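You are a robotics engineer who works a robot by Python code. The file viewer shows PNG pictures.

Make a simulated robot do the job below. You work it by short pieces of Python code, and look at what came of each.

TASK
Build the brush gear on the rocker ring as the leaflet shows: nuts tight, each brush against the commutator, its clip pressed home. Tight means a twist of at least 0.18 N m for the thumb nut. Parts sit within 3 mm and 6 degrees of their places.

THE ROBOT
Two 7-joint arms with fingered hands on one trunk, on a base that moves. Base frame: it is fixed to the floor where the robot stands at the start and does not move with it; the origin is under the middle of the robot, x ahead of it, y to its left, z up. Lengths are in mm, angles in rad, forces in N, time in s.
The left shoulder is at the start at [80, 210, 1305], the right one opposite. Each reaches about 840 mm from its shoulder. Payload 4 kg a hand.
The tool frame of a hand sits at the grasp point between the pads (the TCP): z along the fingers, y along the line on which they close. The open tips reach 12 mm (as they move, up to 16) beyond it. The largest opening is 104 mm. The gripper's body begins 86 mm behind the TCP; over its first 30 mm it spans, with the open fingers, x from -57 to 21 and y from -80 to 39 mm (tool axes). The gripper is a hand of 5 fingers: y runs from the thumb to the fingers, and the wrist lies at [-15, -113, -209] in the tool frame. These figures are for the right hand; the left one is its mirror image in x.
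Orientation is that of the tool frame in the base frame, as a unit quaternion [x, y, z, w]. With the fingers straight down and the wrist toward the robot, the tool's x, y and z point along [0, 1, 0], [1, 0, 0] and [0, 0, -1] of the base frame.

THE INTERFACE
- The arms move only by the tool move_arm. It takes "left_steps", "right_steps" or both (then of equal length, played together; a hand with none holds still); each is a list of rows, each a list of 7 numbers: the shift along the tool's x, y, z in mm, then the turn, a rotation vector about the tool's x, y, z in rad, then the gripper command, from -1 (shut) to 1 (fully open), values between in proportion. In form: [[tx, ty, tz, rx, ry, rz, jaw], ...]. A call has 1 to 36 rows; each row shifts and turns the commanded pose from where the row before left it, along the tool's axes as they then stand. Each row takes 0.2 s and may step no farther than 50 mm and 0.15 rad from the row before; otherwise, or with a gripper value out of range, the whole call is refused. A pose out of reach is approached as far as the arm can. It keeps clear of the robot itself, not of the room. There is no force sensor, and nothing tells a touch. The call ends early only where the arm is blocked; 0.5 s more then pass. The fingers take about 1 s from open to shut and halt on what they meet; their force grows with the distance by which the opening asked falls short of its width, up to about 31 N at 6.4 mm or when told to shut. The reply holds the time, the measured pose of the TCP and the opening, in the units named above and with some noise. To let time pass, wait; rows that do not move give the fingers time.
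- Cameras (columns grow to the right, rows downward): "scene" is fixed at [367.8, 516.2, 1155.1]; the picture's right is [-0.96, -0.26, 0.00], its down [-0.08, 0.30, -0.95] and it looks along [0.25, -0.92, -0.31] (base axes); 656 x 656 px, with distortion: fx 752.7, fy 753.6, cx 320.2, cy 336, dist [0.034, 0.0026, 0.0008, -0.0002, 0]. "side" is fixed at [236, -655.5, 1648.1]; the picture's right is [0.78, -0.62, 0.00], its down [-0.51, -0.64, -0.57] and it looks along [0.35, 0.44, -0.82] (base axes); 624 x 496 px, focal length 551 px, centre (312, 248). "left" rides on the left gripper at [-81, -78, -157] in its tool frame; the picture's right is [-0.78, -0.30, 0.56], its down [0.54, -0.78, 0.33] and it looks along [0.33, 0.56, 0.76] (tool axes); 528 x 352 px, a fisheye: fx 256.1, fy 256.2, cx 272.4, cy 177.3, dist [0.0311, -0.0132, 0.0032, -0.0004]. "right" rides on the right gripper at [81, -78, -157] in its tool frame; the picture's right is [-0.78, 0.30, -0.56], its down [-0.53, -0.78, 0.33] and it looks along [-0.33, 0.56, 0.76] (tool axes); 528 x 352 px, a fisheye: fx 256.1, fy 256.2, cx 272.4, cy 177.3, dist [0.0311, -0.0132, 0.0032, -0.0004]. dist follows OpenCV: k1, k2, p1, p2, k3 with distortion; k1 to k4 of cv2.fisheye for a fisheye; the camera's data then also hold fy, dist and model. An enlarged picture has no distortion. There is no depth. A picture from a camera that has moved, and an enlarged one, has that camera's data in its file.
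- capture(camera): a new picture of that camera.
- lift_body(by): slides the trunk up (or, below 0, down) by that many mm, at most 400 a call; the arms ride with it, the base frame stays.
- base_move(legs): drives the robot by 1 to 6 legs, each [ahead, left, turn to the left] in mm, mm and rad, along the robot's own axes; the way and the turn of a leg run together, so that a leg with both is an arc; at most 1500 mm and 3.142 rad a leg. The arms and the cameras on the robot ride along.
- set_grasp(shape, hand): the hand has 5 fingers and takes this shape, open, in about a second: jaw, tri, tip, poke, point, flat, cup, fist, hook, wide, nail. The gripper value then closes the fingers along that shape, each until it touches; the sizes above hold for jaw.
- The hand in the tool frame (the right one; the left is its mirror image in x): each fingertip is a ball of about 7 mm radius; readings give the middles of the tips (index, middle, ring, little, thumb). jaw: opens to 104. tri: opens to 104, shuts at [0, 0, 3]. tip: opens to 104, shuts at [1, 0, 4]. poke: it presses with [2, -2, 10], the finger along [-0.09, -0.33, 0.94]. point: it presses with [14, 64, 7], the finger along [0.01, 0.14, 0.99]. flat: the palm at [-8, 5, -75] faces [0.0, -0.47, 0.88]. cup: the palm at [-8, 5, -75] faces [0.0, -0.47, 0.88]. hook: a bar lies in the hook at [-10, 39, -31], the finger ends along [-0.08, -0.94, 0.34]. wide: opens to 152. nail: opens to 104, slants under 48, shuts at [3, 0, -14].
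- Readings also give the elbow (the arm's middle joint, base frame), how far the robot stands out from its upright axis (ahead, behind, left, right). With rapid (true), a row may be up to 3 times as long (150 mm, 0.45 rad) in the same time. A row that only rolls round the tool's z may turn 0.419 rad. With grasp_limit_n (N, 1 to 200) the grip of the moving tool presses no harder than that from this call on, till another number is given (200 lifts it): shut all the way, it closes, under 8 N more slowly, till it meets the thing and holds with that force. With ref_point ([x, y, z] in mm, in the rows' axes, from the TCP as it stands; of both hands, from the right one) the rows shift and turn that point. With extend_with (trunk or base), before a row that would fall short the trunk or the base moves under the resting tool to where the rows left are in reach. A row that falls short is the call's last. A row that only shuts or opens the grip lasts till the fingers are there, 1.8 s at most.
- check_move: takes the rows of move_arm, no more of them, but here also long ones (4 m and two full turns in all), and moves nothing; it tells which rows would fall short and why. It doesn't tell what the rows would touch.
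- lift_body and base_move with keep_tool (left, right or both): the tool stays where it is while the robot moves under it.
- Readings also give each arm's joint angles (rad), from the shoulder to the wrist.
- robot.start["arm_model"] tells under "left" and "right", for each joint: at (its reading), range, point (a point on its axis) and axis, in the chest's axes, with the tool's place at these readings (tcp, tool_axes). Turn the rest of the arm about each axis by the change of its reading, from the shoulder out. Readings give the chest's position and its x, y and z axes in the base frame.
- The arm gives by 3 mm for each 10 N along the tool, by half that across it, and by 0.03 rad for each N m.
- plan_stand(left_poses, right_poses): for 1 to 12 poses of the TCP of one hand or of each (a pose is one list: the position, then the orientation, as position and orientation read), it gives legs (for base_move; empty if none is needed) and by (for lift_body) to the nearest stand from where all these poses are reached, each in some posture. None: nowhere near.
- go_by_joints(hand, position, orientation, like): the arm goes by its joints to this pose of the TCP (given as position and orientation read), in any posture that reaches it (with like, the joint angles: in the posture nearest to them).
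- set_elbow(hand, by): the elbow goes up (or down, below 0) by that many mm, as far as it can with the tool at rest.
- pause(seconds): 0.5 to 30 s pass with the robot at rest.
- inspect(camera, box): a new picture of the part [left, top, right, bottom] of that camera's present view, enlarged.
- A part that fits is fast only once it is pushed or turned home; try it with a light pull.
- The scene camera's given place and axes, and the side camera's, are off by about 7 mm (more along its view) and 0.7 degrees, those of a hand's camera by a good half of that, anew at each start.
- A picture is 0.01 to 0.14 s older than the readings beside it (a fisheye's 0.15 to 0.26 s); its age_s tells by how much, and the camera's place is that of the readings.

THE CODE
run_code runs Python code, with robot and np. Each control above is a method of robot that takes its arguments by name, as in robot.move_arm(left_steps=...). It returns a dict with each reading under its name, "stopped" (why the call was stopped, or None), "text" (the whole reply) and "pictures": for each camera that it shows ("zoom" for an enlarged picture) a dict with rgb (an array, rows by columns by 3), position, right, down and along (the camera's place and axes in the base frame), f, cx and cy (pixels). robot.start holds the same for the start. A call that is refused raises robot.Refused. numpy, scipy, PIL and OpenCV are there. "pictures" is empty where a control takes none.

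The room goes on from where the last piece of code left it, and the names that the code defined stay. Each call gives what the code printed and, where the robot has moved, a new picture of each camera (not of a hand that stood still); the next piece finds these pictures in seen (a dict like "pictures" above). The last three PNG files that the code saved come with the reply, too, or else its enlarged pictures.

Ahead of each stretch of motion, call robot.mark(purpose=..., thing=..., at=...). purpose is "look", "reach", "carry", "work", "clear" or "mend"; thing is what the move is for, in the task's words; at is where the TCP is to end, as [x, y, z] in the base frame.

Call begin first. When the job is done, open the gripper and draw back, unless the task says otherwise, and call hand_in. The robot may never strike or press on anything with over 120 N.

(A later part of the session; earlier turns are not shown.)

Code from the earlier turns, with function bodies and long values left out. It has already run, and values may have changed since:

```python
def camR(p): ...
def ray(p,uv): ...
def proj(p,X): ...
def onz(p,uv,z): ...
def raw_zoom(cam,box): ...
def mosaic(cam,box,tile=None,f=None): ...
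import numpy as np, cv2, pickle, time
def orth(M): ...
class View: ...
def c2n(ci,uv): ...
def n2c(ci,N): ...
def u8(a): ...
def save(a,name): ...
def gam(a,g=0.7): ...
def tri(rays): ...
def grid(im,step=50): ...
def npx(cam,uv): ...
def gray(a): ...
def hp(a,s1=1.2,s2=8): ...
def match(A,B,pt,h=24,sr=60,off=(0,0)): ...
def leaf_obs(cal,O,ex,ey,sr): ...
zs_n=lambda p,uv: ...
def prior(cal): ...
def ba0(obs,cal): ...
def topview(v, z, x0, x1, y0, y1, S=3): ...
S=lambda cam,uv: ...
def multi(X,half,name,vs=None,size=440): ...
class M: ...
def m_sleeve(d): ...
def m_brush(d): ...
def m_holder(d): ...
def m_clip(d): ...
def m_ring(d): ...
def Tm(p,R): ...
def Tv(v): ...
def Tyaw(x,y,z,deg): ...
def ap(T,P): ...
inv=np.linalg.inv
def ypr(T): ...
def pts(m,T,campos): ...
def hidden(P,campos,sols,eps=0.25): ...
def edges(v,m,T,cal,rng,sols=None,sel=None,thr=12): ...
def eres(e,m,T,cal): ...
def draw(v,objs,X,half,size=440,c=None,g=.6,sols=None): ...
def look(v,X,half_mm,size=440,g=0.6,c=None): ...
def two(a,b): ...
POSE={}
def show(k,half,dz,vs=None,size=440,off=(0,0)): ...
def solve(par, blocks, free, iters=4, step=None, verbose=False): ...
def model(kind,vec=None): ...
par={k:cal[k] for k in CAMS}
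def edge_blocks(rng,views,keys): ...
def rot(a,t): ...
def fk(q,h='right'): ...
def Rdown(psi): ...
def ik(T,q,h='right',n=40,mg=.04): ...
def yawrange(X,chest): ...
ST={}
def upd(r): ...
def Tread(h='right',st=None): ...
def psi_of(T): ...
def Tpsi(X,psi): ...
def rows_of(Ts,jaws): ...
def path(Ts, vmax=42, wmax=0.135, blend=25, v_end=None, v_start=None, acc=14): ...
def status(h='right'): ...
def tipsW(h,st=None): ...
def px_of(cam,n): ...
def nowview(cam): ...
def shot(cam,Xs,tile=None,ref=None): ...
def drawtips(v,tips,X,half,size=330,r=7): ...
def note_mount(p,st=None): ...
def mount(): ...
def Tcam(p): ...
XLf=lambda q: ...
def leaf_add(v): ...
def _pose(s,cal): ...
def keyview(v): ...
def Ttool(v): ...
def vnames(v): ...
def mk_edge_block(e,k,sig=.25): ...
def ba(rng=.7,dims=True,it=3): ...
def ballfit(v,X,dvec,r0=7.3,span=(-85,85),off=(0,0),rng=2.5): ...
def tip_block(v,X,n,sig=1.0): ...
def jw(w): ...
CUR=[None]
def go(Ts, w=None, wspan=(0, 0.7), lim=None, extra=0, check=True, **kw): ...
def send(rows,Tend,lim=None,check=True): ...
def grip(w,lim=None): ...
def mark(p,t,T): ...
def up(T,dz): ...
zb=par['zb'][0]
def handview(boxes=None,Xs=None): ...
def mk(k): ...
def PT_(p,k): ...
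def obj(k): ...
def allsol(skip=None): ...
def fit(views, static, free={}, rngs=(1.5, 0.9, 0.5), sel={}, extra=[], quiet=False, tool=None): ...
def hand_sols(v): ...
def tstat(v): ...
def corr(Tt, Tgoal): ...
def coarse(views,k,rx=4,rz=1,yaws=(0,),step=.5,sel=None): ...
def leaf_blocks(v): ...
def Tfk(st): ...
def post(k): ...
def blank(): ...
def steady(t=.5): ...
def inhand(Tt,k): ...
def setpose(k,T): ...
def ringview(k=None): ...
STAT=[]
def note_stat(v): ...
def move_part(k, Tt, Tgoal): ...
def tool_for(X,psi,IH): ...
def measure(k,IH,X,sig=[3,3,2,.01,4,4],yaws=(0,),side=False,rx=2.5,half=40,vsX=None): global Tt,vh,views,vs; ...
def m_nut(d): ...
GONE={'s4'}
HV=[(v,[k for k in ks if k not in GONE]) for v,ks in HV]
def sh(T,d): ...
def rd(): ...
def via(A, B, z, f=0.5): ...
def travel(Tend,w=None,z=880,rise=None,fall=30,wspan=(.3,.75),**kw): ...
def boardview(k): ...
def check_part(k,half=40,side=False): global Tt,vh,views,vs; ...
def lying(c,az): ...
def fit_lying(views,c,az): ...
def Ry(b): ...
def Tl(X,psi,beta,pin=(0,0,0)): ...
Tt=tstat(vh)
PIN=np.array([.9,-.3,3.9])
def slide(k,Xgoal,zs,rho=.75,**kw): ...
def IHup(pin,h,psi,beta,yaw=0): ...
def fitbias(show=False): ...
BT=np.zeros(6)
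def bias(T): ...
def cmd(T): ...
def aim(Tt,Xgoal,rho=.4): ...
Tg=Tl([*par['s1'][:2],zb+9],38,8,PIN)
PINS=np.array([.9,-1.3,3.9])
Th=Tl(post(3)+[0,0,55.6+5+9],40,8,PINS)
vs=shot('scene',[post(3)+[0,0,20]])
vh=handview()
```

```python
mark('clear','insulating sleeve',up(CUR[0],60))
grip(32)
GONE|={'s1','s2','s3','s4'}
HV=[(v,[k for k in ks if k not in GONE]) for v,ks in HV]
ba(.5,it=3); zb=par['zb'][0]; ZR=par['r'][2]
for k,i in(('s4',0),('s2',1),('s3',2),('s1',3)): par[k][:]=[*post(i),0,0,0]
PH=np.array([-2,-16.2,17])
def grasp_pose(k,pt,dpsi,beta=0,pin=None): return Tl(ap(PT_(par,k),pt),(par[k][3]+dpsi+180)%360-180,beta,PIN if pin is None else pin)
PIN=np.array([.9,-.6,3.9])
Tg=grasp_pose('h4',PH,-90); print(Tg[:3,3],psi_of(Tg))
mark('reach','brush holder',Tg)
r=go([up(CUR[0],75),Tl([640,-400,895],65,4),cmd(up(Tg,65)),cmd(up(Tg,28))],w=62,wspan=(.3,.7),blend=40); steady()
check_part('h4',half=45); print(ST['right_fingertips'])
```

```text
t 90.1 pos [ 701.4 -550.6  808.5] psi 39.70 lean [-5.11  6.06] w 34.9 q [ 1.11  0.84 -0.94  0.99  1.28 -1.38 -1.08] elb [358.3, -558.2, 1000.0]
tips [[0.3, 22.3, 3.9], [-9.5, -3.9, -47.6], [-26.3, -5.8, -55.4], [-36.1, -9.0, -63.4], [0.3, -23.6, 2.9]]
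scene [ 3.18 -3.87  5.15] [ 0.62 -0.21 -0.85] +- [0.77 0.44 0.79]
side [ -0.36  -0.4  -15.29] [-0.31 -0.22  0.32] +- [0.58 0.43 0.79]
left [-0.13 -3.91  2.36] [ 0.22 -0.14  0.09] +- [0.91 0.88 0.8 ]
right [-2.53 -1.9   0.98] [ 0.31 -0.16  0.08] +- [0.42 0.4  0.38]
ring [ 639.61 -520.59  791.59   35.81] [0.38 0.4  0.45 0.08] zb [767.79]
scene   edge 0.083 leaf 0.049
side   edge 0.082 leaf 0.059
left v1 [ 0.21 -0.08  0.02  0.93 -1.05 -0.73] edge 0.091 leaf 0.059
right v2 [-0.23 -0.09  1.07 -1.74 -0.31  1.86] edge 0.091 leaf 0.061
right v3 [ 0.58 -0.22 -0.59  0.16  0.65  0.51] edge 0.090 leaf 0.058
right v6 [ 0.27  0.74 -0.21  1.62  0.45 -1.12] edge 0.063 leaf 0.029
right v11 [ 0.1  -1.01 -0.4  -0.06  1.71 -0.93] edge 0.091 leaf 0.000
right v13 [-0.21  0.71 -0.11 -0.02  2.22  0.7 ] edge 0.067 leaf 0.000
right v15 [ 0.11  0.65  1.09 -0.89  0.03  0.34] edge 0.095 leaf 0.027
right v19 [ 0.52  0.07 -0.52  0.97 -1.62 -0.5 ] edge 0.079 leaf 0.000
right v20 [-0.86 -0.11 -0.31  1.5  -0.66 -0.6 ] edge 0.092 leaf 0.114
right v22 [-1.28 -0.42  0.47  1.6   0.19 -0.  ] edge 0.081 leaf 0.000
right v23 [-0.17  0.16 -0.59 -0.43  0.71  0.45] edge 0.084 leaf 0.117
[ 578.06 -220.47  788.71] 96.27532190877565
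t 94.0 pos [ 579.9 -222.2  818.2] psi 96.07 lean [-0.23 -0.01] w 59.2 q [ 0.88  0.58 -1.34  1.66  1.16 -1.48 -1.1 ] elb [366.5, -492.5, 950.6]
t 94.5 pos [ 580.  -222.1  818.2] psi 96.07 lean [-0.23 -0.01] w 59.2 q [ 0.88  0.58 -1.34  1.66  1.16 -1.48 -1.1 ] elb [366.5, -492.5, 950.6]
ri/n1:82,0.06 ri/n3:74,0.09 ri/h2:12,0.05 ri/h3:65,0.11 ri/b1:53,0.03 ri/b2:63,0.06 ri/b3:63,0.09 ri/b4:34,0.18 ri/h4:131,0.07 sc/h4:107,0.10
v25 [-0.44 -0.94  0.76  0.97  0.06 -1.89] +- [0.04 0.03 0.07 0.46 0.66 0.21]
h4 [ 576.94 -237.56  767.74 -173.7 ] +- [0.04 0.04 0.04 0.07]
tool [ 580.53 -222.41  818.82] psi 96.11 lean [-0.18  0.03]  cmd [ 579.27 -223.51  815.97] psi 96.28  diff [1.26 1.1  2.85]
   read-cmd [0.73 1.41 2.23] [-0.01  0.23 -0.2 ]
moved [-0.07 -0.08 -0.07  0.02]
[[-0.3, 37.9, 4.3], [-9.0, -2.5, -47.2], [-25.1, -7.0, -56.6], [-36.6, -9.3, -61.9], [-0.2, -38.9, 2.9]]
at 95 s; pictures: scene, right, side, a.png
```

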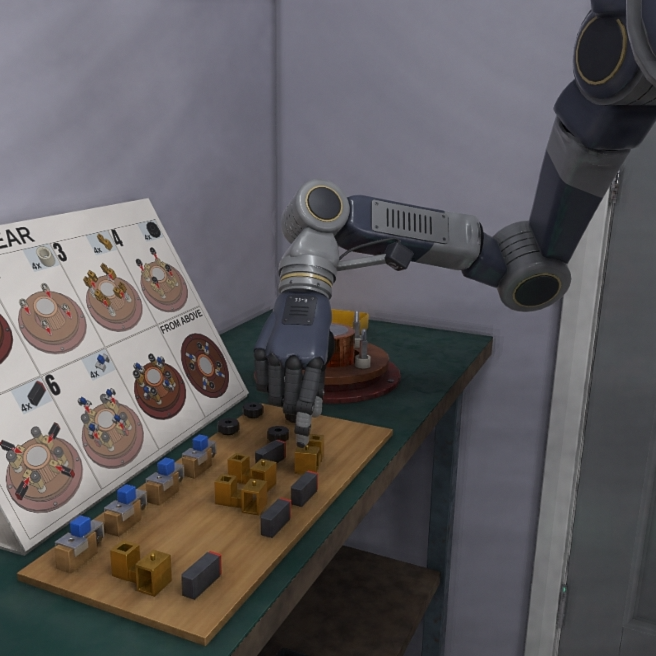

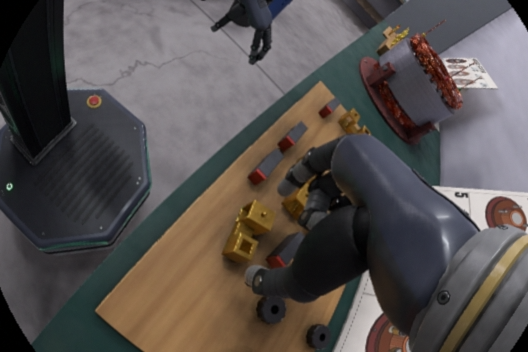

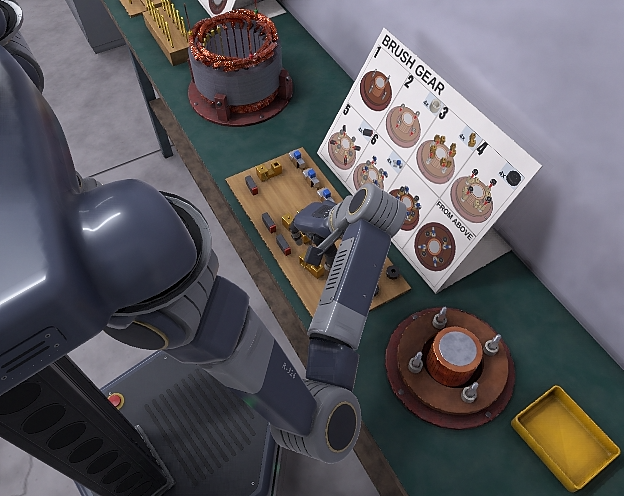

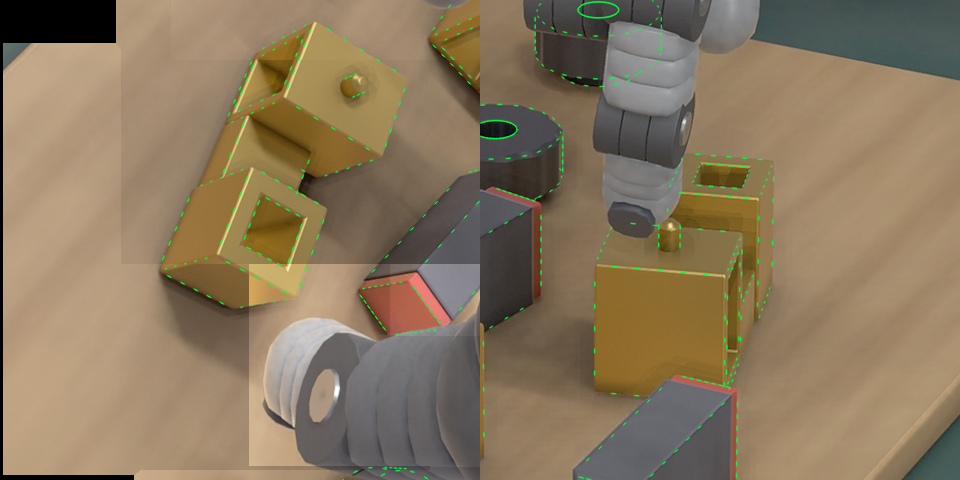

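```python
MOUNT=mount().copy()
def mount(): return MOUNT
for s_ in STAT[:-1]: s_[1][:3,3]+=[.65,-.97,-.6]
del STAT[1]
fitbias(); print(BT)
GONE.add('h4')
r=go([aim(Tt,Tg[:3,3],.5)],vmax=12,acc=5); rd()
r=grip(0,12)
assert 40<ST['right_width']<51
def theta(k): return (par['r'][3]+90*k+180)%360-180
def hold_pose(Tpart,pt,dpsi,pin,beta=0): return Tl(ap(Tpart,pt),(ypr(Tpart)[0]+dpsi+180)%360-180,beta,pin)
PINH=np.array([.9,-1.6,3.9])
def Thold(k,z): return Tyaw(*(post(k)+[0,0,z]),theta(k))
Th=hold_pose(Thold(1,55.6+4),PH,-90,PINH); print(psi_of(Th))
mark('carry','brush holder',up(Th,-46))
r=go([up(CUR[0],75),Tl([585,-370,895],66,0),cmd(up(Th,25)),cmd(Th)],vmax=36,wmax=.11,blend=40); steady(); rd()
par['h4']=np.zeros(6)
IH=measure('h4',inv(Th)@Thold(1,59.6),ap(Thold(1,62),[0,-14,0]),side=True,sig=[3,3,2,4,4,4],yaws=(-4,-2,0,2,4),half=45); print('off',par['h4'][:3]-post(1),par['h4'][3]-theta(1))
```

```text
[-1.28  1.75  0.4  -1.18 -0.06 -0.09]
t 95.8 pos [ 576.4 -221.4  789.4] psi 96.07 lean [-0.22 -0.13] w 59.2 q [ 0.92  0.54 -1.4   1.61  1.12 -1.43 -1.16] elb [352.6, -487.4, 944.6]
   read-cmd [-1.07  0.53  2.36] [-0.13  0.22 -0.2 ]
t 97.3 pos [ 576.6 -220.5  789.5] psi 96.07 lean [-0.23 -0.01] w 42.9 q [ 0.92  0.54 -1.4   1.61  1.13 -1.43 -1.16] elb [352.6, -487.4, 944.6]
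tips [[-0.3, 28.9, 3.8], [-7.3, -3.3, -53.9], [-25.2, -7.7, -60.7], [-35.8, -7.4, -67.8], [0.7, -30.6, 2.4]]
35.81074751818579
t 100.9 pos [ 593.8 -482.2  871.4] psi 35.90 lean [ 0.1  -0.05] w 42.8 q [ 1.6   0.5  -1.13  1.83  1.   -1.58 -0.81] elb [254.7, -490.6, 937.5]
t 101.4 pos [ 593.8 -481.9  871.6] psi 36.00 lean [ 0.1  -0.05] w 42.8 q [ 1.6   0.5  -1.13  1.84  1.   -1.58 -0.81] elb [254.7, -490.6, 937.5]
   read-cmd [-2.15  2.22 -0.  ] [-0.05 -0.1   0.19]
coarse h4 [ 1.5 -0.5 -1. ] 0
ri/s2:75,0.14 ri/s4:35,0.20 ri/n1:82,0.07 ri/n2:83,0.07 ri/n3:83,0.07 ri/n4:85,0.08 ri/b4:60,0.12 ri/c4:32,0.03 ri/r:207,0.09 ri/s3:78,0.09 ri/h4:117,0.05 sc/h4:116,0.08
v26 [ 0.06  0.5  -0.57 -0.81 -0.51 -0.73] +- [0.04 0.04 0.04 0.25 0.41 0.14]
h4 [ 579.59 -490.    850.46  126.04    0.07    0.41] +- [0.06 0.06 0.04 0.1  0.09 0.13]
tool [ 593.96 -481.39  872.47] psi 35.87 lean [ 0.14 -0.08]  cmd [ 595.95 -484.12  871.6 ] psi 35.81  diff [-1.99  2.73  0.86]
in hand [  1.49 -16.72  21.98]
off [ 0.4   1.43 58.87] 0.22580387777870214
at 101 s; pictures: scene, right, side, a.png
```

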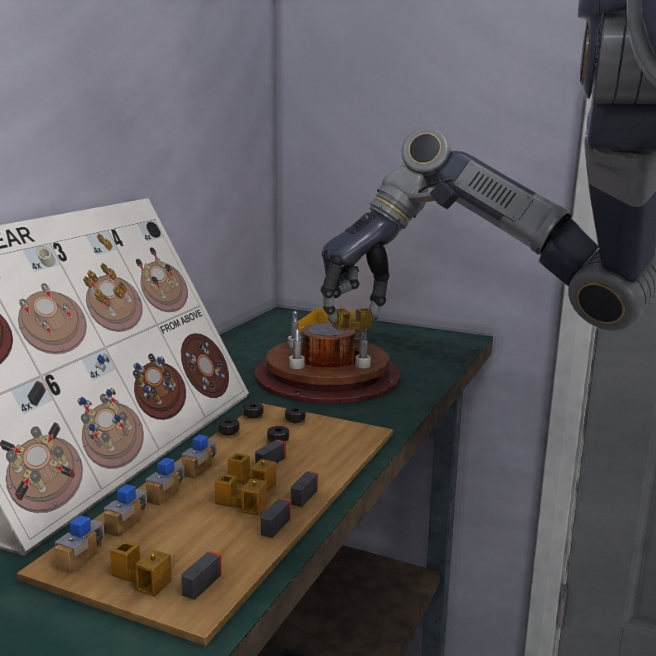

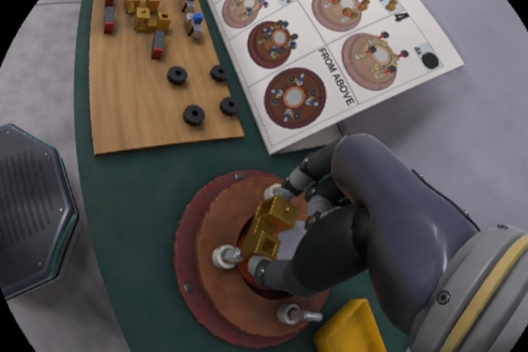

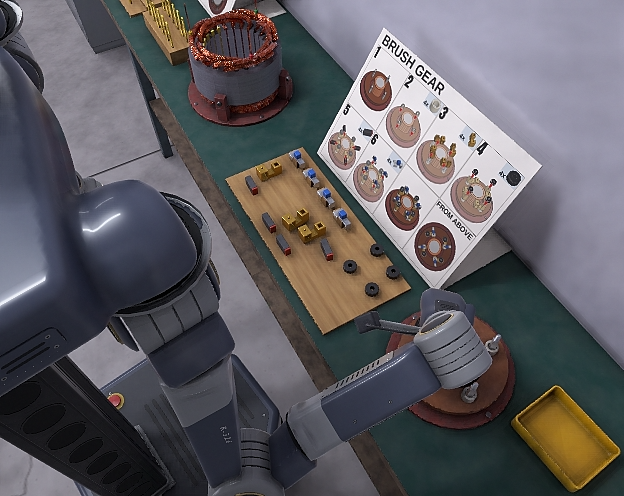

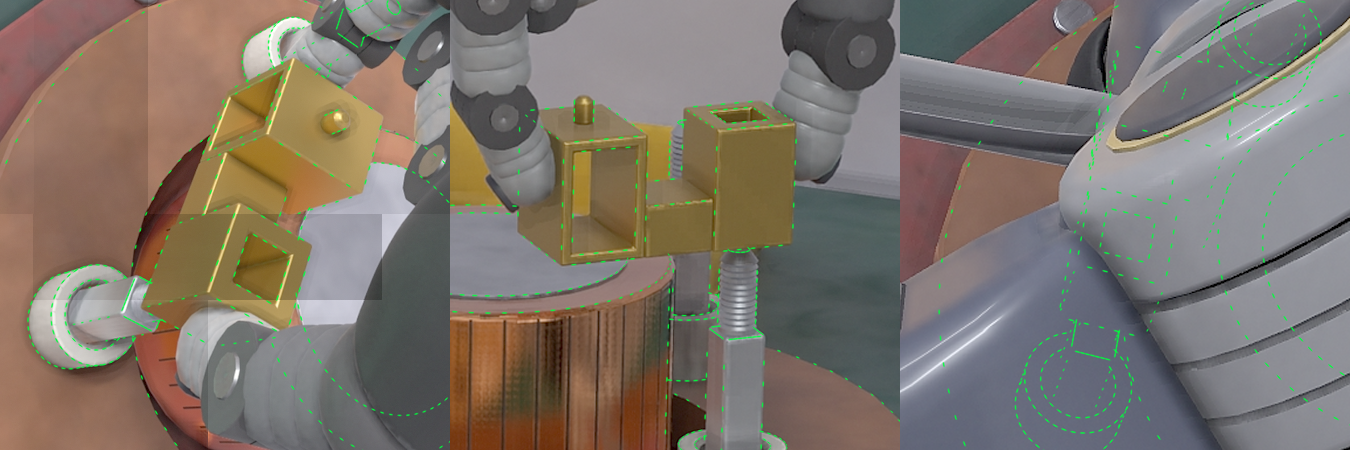

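```python
r=slide('h4',post(1),[57,50,41],rho=.6,vmax=6,acc=3,blend=2,v_end=2); steady(); rd()
IH=measure('h4',IH,ap(Thold(1,50),[0,-14,0]),sig=[3,3,2,4,4,4],rx=1.5,half=45); print('off',par['h4'][:3]-post(1),par['h4'][3]-theta(1))
```

```text
t 102.4 pos [ 592.7 -482.7  854.1] psi 36.00 lean [ 0.1  -0.05] w 42.6 q [ 1.63  0.46 -1.15  1.8   0.97 -1.55 -0.86] elb [251.6, -480.7, 932.4]
t 102.9 pos [ 592.8 -482.9  854.3] psi 36.00 lean [ 0.1  -0.05] w 42.6 q [ 1.63  0.46 -1.15  1.8   0.97 -1.55 -0.86] elb [251.6, -480.7, 932.4]
   read-cmd [-2.21  1.86  0.42] [-0.05 -0.1   0.19]
coarse h4 [0. 0. 0.] 0
ri/s2:74,0.15 ri/s4:17,0.20 ri/n1:81,0.06 ri/n2:82,0.08 ri/n3:84,0.08 ri/n4:86,0.09 ri/b4:56,0.13 ri/c4:32,0.03 ri/r:187,0.10 ri/s3:79,0.08 ri/h4:117,0.04 sc/h4:116,0.09
v27 [ 0.09 -0.58  0.69 -0.3   0.02 -0.49] +- [0.03 0.03 0.04 0.25 0.45 0.15]
h4 [ 579.7  -490.79  832.52  126.04    0.09    0.43] +- [0.06 0.06 0.04 0.1  0.1  0.14]
tool [ 594.19 -482.15  854.42] psi 35.89 lean [ 0.11 -0.04]  cmd [ 595.01 -484.76  853.88] psi 35.81  diff [-0.81  2.61  0.54]
in hand [  1.53 -16.83  21.88]
off [ 0.52  0.64 40.93] 0.23392559381404965
at 103 s; pictures: scene, right, side, a.png
```

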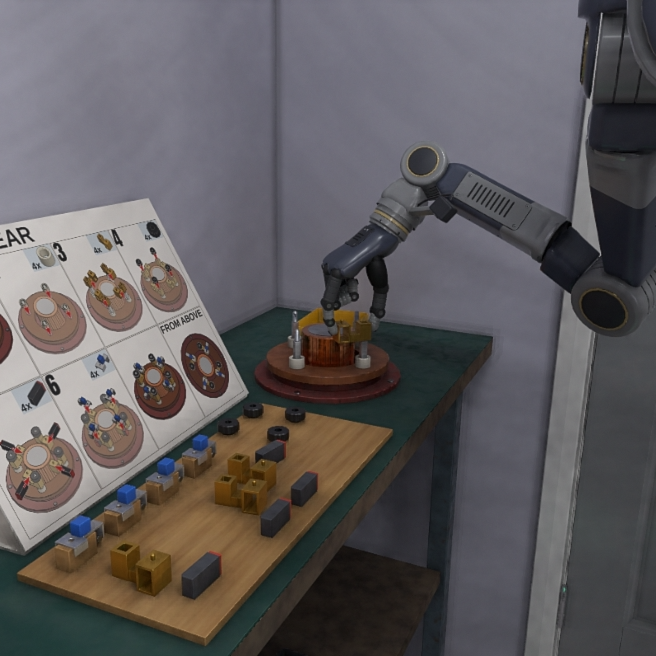

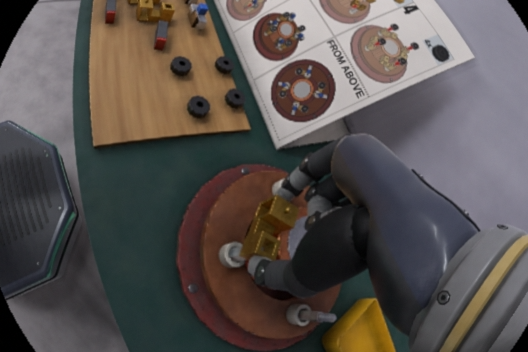

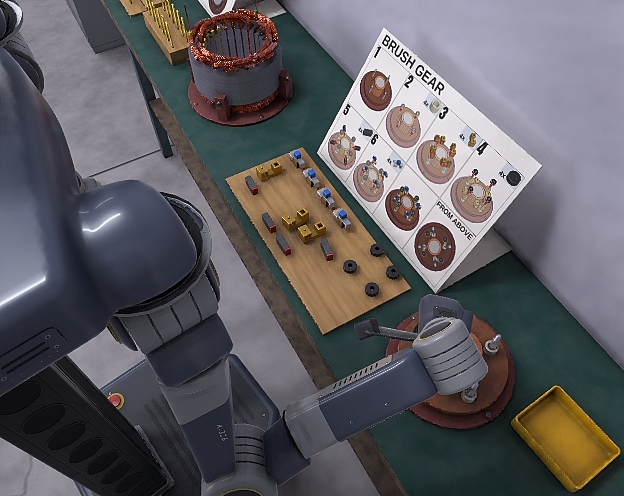

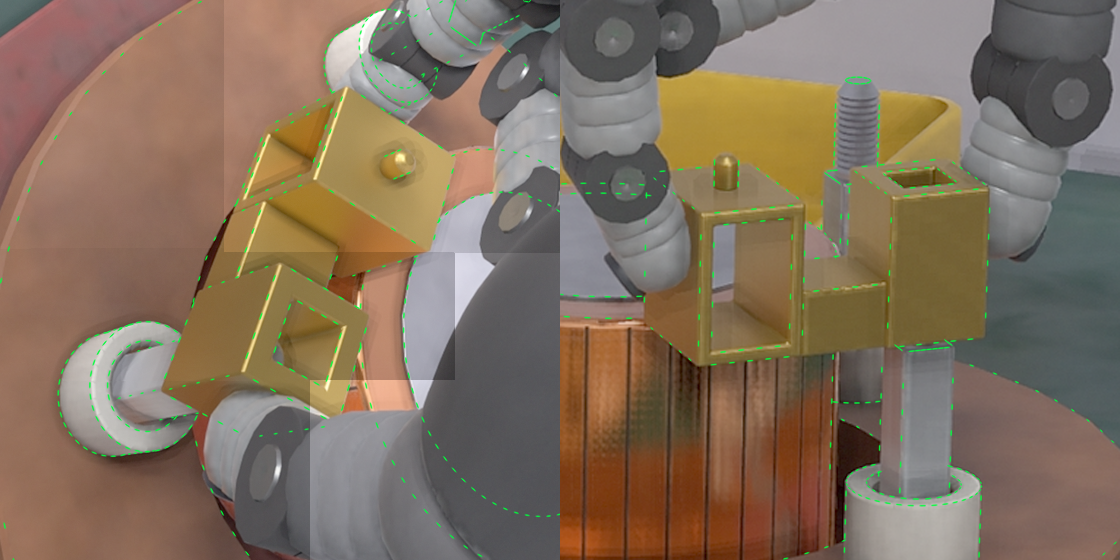

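```python
r=slide('h4',post(1),[40,33.5],rho=.6,vmax=2,acc=2,blend=0,v_start=1,v_end=1.5); rd()
vs=shot('scene',[ap(Thold(1,45),[0,-14,0])]); par['h4'][:]=[*(post(1)+[0,0,33.5]),theta(1),0,0]
save(draw(vs,[obj(j) for j in POSE],ap(Thold(1,45),[0,-14,0]),45,600),'a.png')
```

```text
t 104.2 pos [ 594.1 -483.9  847.1] psi 35.84 lean [0. 0.] w 42.6 q [ 1.64  0.46 -1.18  1.79  0.97 -1.53 -0.87] elb [247.5, -480.9, 933.0]
   read-cmd [-0.32  0.76  0.63] [0.   0.   0.03]
at 104 s; pictures: scene, right, side, a.png
```

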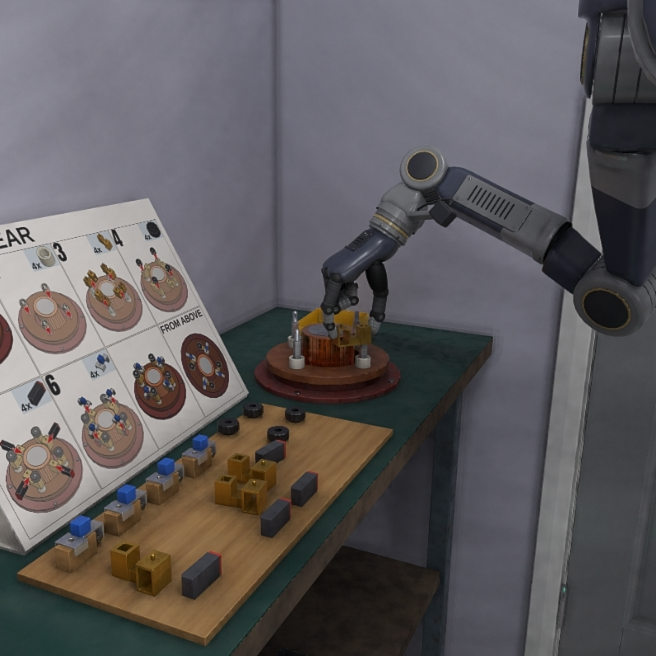

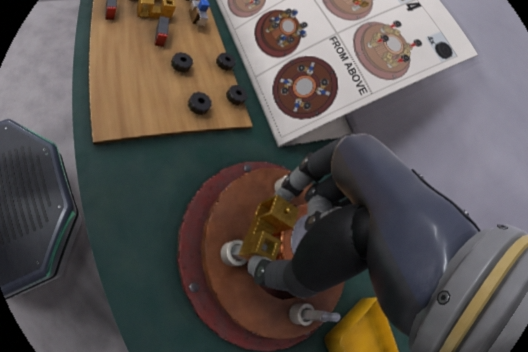

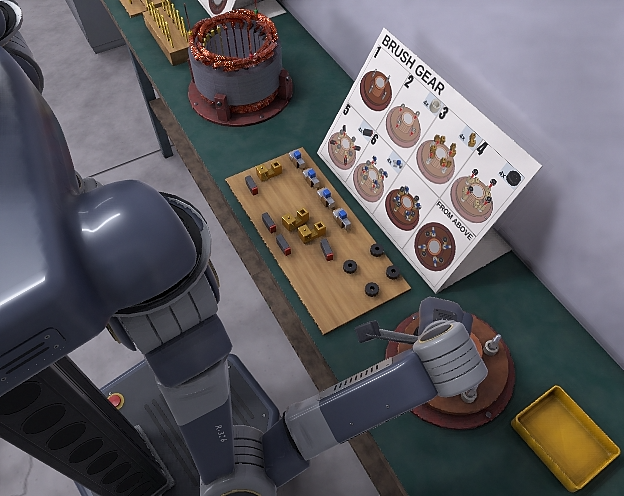

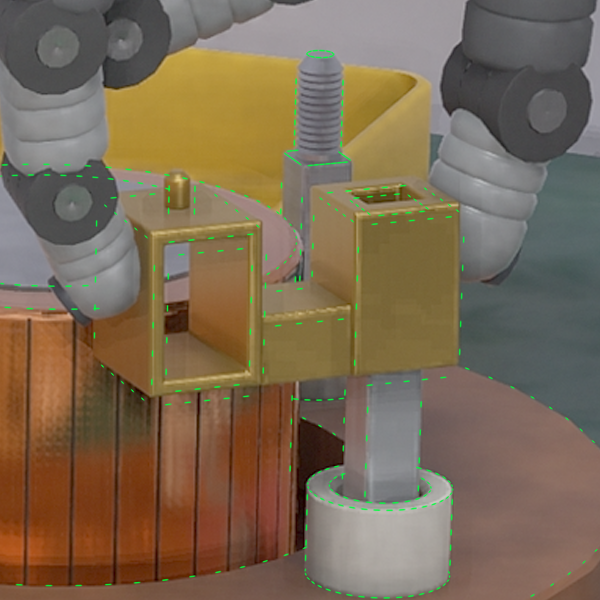

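```python
r=go([up(CUR[0],-20)],vmax=6,acc=3,v_end=1.5); rd()
vs=shot('scene',[ap(Thold(1,25),[0,-14,0])]); par['h4'][:]=[*(post(1)+[0,0,14]),theta(1),0,0]
save(draw(vs,[obj(j) for j in POSE],ap(Thold(1,25),[0,-14,0]),45,600),'a.png')
```

```text
t 105.5 pos [ 593.1 -482.2  827.3] psi 35.90 lean [ 0.1  -0.05] w 42.2 q [ 1.6   0.34 -1.07  1.76  0.88 -1.56 -0.98] elb [256.3, -447.3, 920.7]
   read-cmd [-1.32  2.46  0.83] [-0.05 -0.1   0.09]
at 105 s; pictures: scene, right, side, a.png
```

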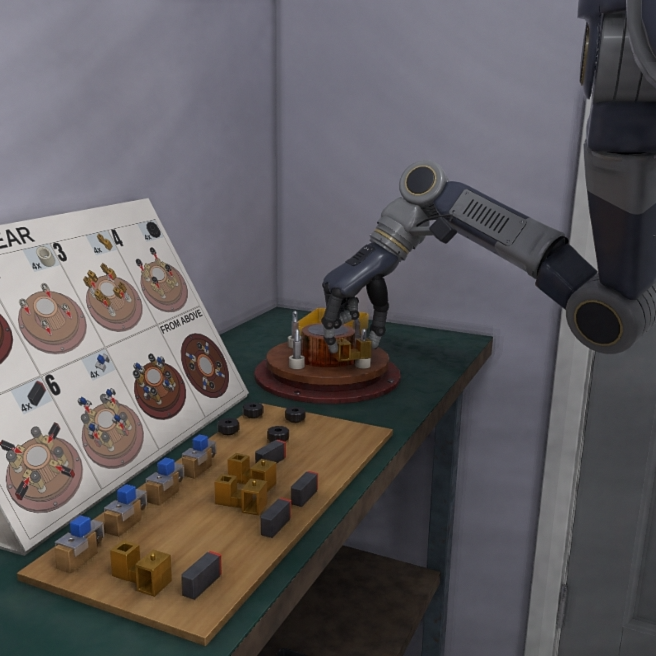

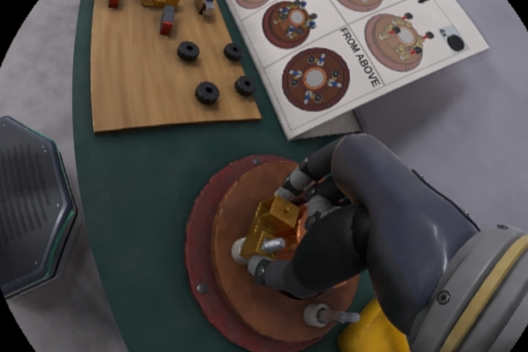

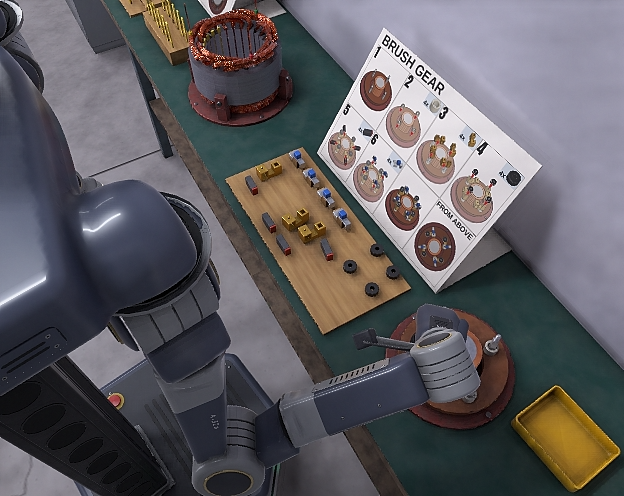

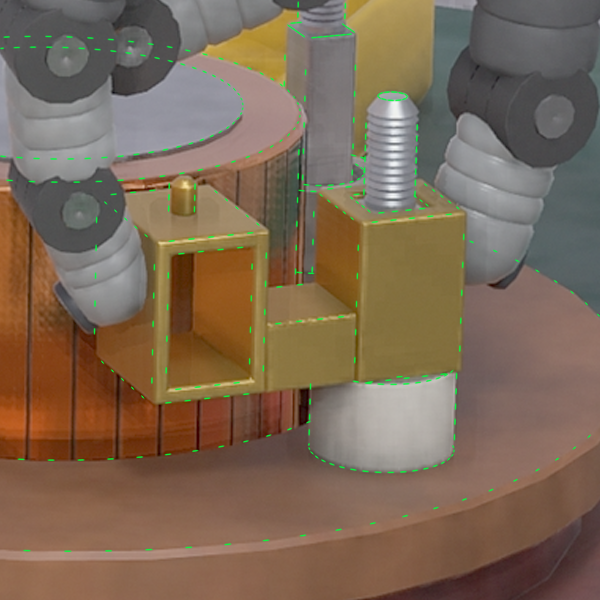

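```python
mark('clear','brush holder',up(CUR[0],50))
grip(60); fitbias()
Tg=grasp_pose('h3',PH+[0,0,1],90); print(Tg[:3,3],psi_of(Tg))
mark('reach','brush holder',Tg)
r=go([up(CUR[0],55),Tl([610,-330,880],12,0),cmd(up(Tg,60)),cmd(up(Tg,28))],blend=40); steady()
check_part('h3',half=50); print(ST['right_fingertips'])
```

```text
t 107.0 pos [ 592.7 -482.6  827.5] psi 35.90 lean [ 0.1  -0.05] w 63.7 q [ 1.6   0.34 -1.07  1.76  0.88 -1.56 -0.98] elb [256.3, -447.3, 920.7]
tips [[-0.2, 36.6, 4.6], [-8.6, -4.3, -47.2], [-24.8, -6.4, -56.2], [-36.6, -8.5, -63.1], [-0.4, -38.7, 3.6]]
[ 626.16 -162.71  789.7 ] -9.157664369089872
t 110.0 pos [ 626.7 -163.2  819.4] psi -9.57 lean [-0.32  0.03] w 63.7 q [ 0.29  0.39 -1.23  1.75 -0.21 -1.59  1.1 ] elb [373.6, -403.8, 926.3]
t 110.5 pos [ 626.5 -163.1  819.6] psi -9.49 lean [-0.24  0.1 ] w 63.7 q [ 0.29  0.39 -1.23  1.75 -0.21 -1.59  1.1 ] elb [373.6, -403.8, 926.3]
ri/h1:106,0.10 ri/h2:121,0.07 ri/b1:63,0.11 ri/b2:64,0.13 ri/b3:64,0.09 ri/b4:29,0.08 ri/c1:56,0.05 ri/c2:110,0.06 ri/c3:104,0.06 ri/c4:56,0.05 ri/h3:125,0.05 sc/h3:101,0.09
v28 [-1.54 -0.01  0.79  0.85  0.84 -1.18] +- [0.03 0.03 0.06 0.45 0.59 0.2 ]
h3 [ 641.39 -166.24  767.8   -99.08] +- [0.04 0.06 0.05 0.08]
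tool [ 626.27 -162.41  818.82] psi -9.38 lean [-0.25  0.02]  cmd [ 627.68 -163.65  817.18] psi -9.16  diff [-1.41  1.24  1.64]
   read-cmd [-1.18  0.55  2.42] [ 0.1   0.24 -0.34]
moved [ 0.01  0.04 -0.    0.08]
[[-0.2, 36.6, 4.6], [-8.6, -4.3, -47.2], [-24.9, -7.3, -54.8], [-37.4, -8.0, -61.8], [-0.4, -38.7, 3.6]]
at 111 s; pictures: scene, right, side, a.png
```

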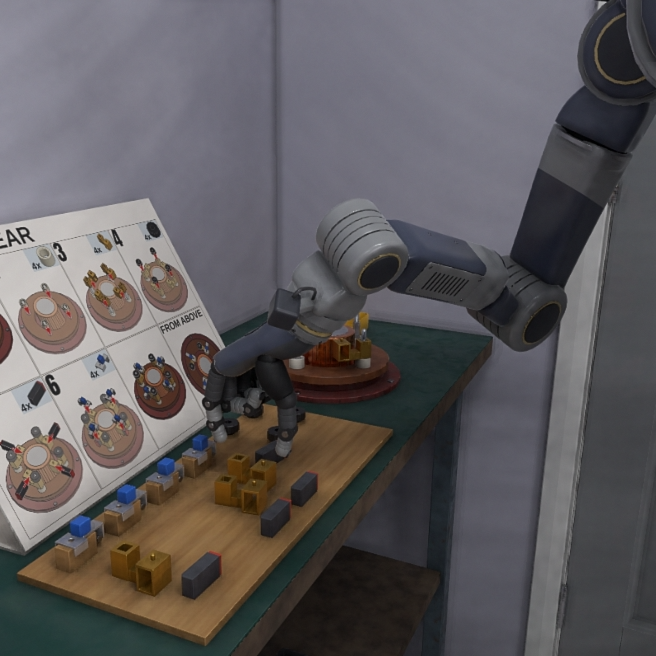

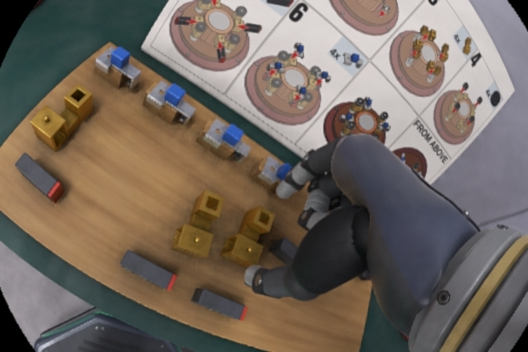

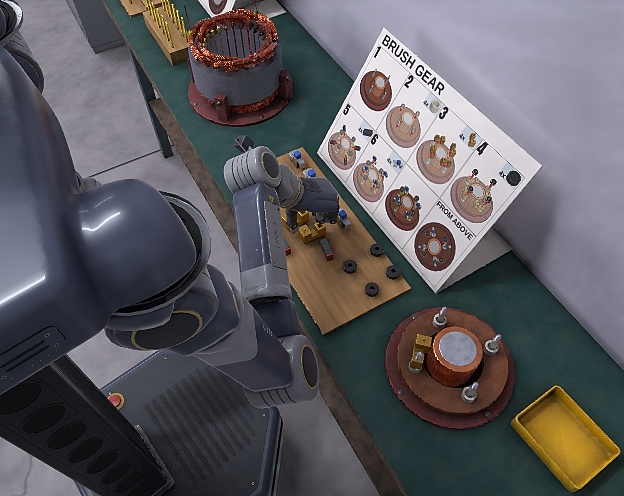

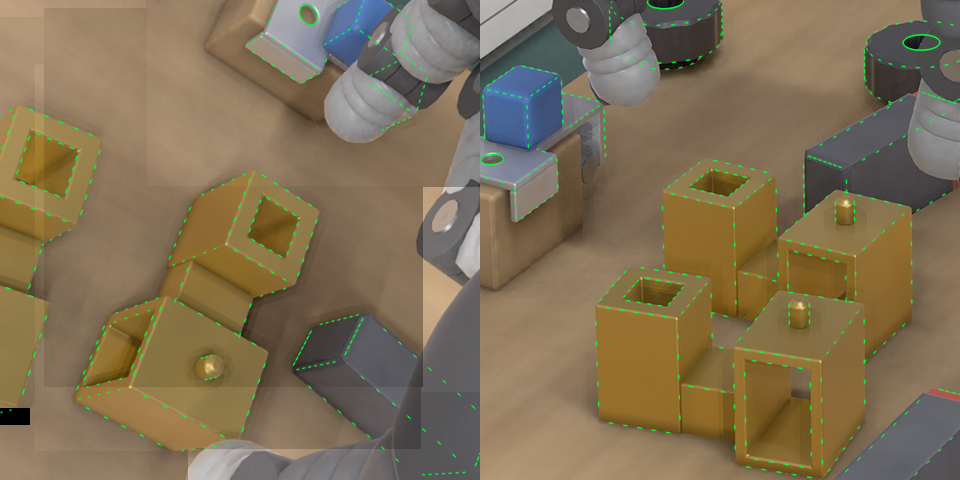

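```python
def holder_carry(k,i,dpsi,ph,mid,rho=.5):
    global IH,Th
    GONE.add(k)
    go([aim(Tt,Tg[:3,3],rho)],vmax=12,acc=5); rd()
    grip(0,12)
    assert 40<ST['right_width']<51
    Th=hold_pose(Thold(i,55.6+4),ph+[0,0,.8],dpsi,PINH); print(psi_of(Th))
    mark('carry','brush holder',up(Th,-46))
    go([up(CUR[0],75)]+mid+[cmd(up(Th,28)),cmd(Th)],vmax=36,wmax=.11,blend=40); steady(); rd()
    par[k]=np.zeros(6)
    IH=measure(k,inv(Th)@Thold(i,59.6),ap(Thold(i,62),[0,-14,0]),side=False,sig=[3,3,2,4,4,4],yaws=(-4,-2,0,2,4),half=45); print('off',par[k][:3]-post(i),par[k][3]-theta(i))
PINH=np.array([.5,-1.2,3.9])
holder_carry('h3',3,90,PH+[0,0,1],[Tl([660,-380,905],15,0)])
```

```text
t 111.6 pos [ 626.1 -161.2  789.8] psi -9.49 lean [-0.32  0.03] w 63.7 q [ 0.32  0.33 -1.25  1.68 -0.26 -1.5   1.11] elb [357.6, -403.1, 919.5]
   read-cmd [-1.53  2.6   1.18] [ 0.03  0.32 -0.34]
t 112.9 pos [ 626.2 -161.1  789.7] psi -9.49 lean [-0.32  0.03] w 44.8 q [ 0.32  0.33 -1.25  1.68 -0.26 -1.5   1.11] elb [354.7, -404.9, 918.9]
tips [[-0.4, 28.3, 3.9], [-7.9, -4.1, -49.4], [-24.7, -7.5, -57.9], [-35.9, -8.1, -64.2], [-0.1, -31.6, 3.1]]
35.81074751818579
t 117.1 pos [ 688.3 -558.2  871.2] psi 35.59 lean [-0.05 -0.1 ] w 43.4 q [ 1.23  0.79 -0.89  1.33  1.13 -1.45 -0.92] elb [327.6, -555.2, 982.9]
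t 117.6 pos [ 688.3 -558.2  871.1] psi 35.59 lean [-0.05 -0.1 ] w 43.4 q [ 1.23  0.79 -0.89  1.33  1.13 -1.45 -0.92] elb [327.6, -555.2, 982.9]
   read-cmd [ 0.53  0.2  -2.27] [-0.1   0.05 -0.22]
coarse h3 [0. 0. 1.] 0
ri/s1:64,0.25 ri/s2:37,0.20 ri/s4:78,0.25 ri/n1:84,0.09 ri/n2:83,0.09 ri/n3:83,0.10 ri/n4:86,0.10 ri/h2:30,0.07 ri/h4:126,0.13 ri/b4:63,0.20 ri/c3:69,0.14 ri/c4:96,0.07 ri/r:453,0.10 ri/s3:77,0.08 ri/h3:112,0.04 sc/h3:121,0.07
v29 [ 0.73  1.09  1.02 -0.32  0.95 -0.01] +- [0.03 0.02 0.04 0.13 0.35 0.07]
h3 [ 700.6  -550.75  850.    -53.61    0.28    0.59] +- [0.04 0.06 0.04 0.09 0.09 0.13]
tool [ 687.36 -558.81  871.96] psi 35.72 lean [-0.02 -0.21]  cmd [ 687.77 -558.4   873.37] psi 35.81  diff [-0.41 -0.42 -1.41]
in hand [-1.13 15.51 21.93]
off [ 0.56 -1.01 58.41] 0.5757233602566458
at 118 s; pictures: scene, right, side, a.png
```

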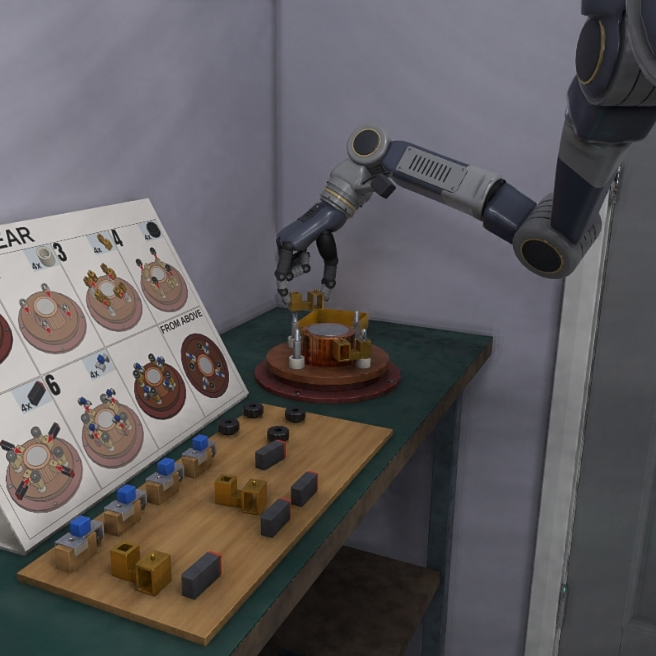

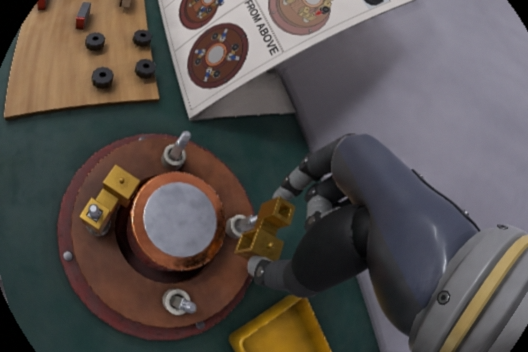

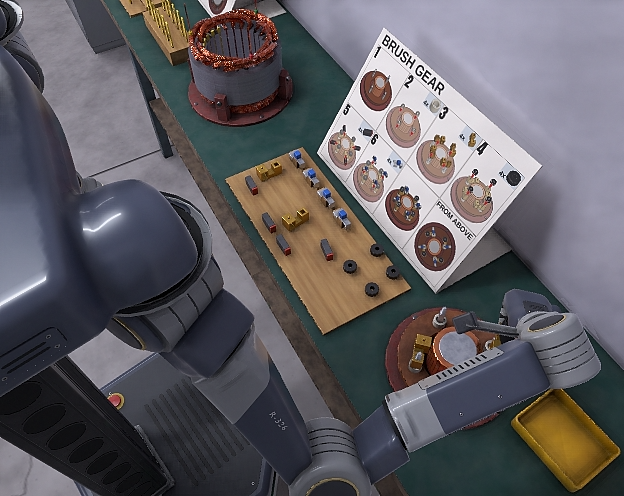

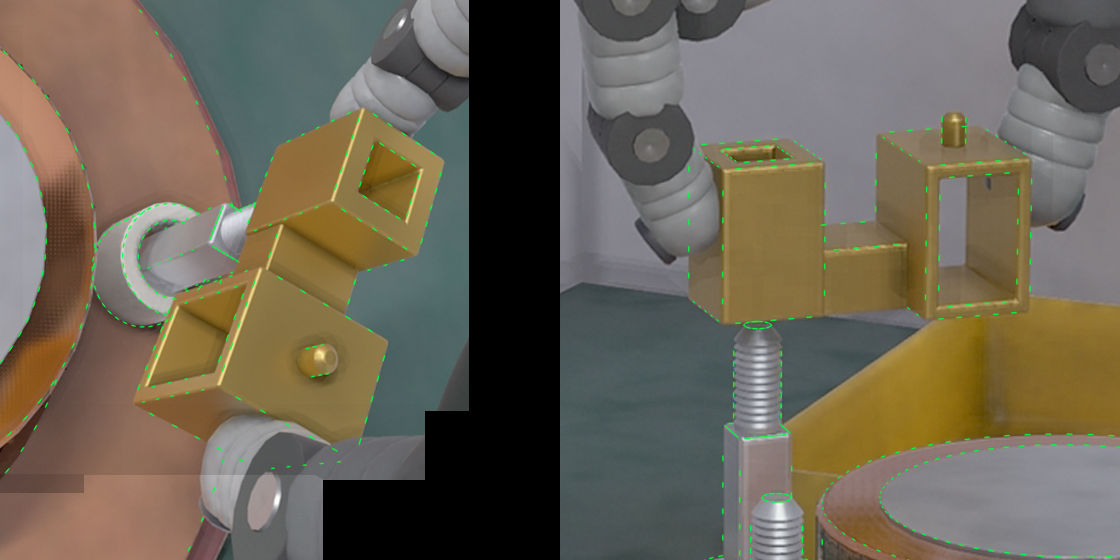

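```python
def holder_enter(k,i,rho=.5):
    global vs
    slide(k,post(i),[56.5,41,34],rho=rho,vmax=4,acc=1.5,blend=2,v_start=1.5,v_end=1.2); rd()
    X=ap(Thold(i,45),[0,-14,0]); vs=shot('scene',[X]); par[k][:]=[*(post(i)+[0,0,35]),theta(i),0,0]
    coarse([vs],k,0,4.5); fit([vs],[],{k:[.4,.4,3,2,3,3]},rngs=(1,.6)); print('z',par[k][2]-ZR)
    save(draw(vs,[obj(j) for j in POSE],X,45,600),'a.png')
holder_enter('h3',3)
```

```text
t 119.7 pos [ 686.9 -556.2  849. ] psi 35.84 lean [-0.2   0.36] w 43.0 q [ 1.23  0.75 -0.9   1.3   1.11 -1.41 -0.96] elb [326.9, -546.7, 979.0]
   read-cmd [-0.49  1.94  1.  ] [0.36 0.2  0.03]
coarse h3 [0. 0. 0.] 0
sc/h3:115,0.10
h3 [ 699.92 -549.73  826.96  -54.92    0.54   -1.84] +- [0.12 0.37 0.12 0.28 0.14 0.24]
z 35.372262683172266
at 120 s; pictures: scene, right, side, a.png
```

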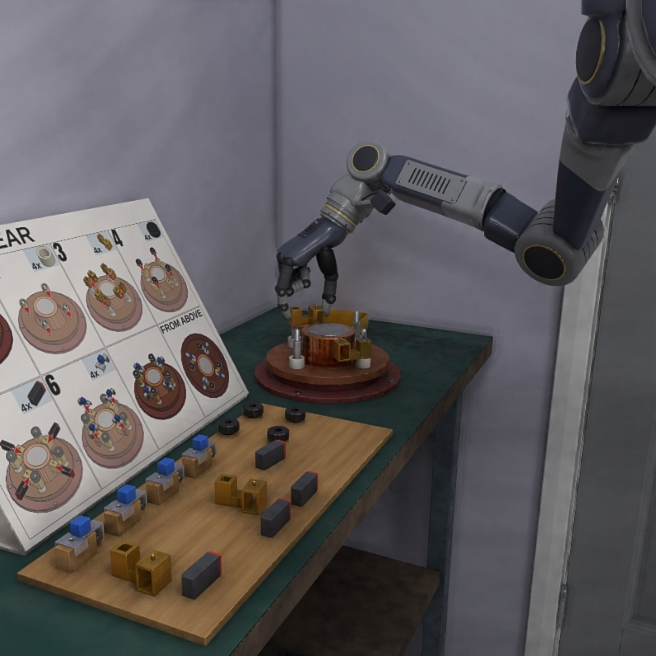

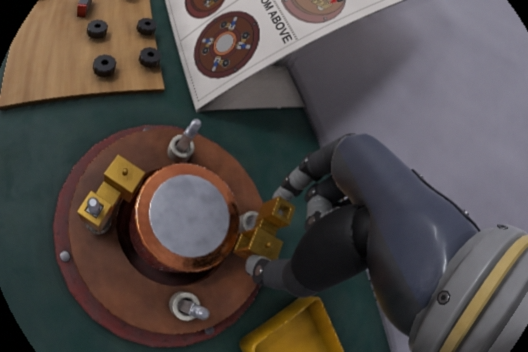

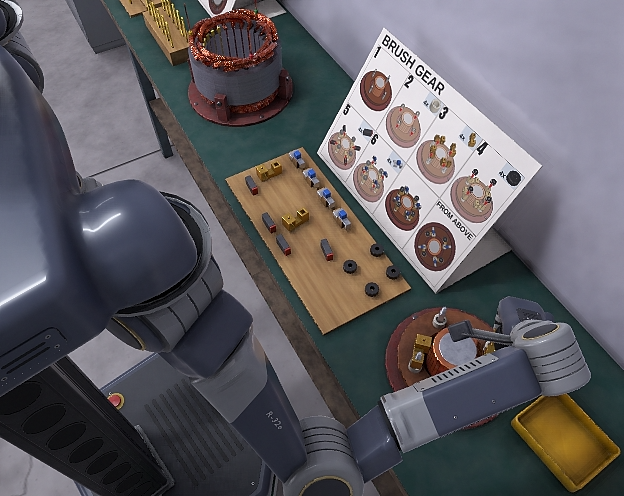

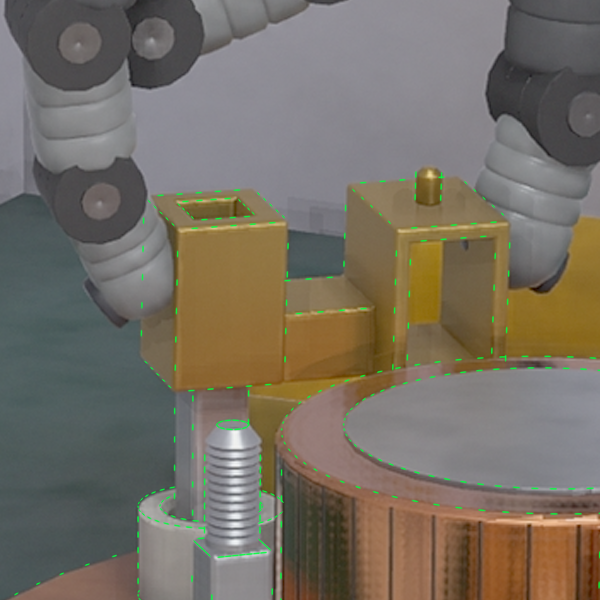

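```python
def holder_down(k,i,d=(0,0)):
    global vs
    dz=par[k][2]-ZR-14.2
    go([sh(CUR[0],[d[0],d[1],-dz])],vmax=6,acc=3,v_end=1.5); rd()
    X=ap(Thold(i,28),[0,-14,0]); vs=shot('scene',[X]); vh=handview(); par[k][:]=[*(post(i)+[0,0,14]),theta(i),0,0]
    save(np.hstack([draw(v,[obj(j) for j in POSE],X,45,500) for v in(vh,vs)]),'a.png')
holder_down('h3',3,(.2,-.7))
```

```text
t 121.0 pos [ 686.6 -557.3  827.9] psi 35.64 lean [-0.1   0.31] w 42.2 q [ 1.23  0.72 -0.9   1.26  1.09 -1.38 -1.  ] elb [323.2, -541.1, 973.7]
   read-cmd [-0.99  1.54  1.07] [ 0.31  0.1  -0.17]
at 121 s; pictures: scene, right, side, a.png
```

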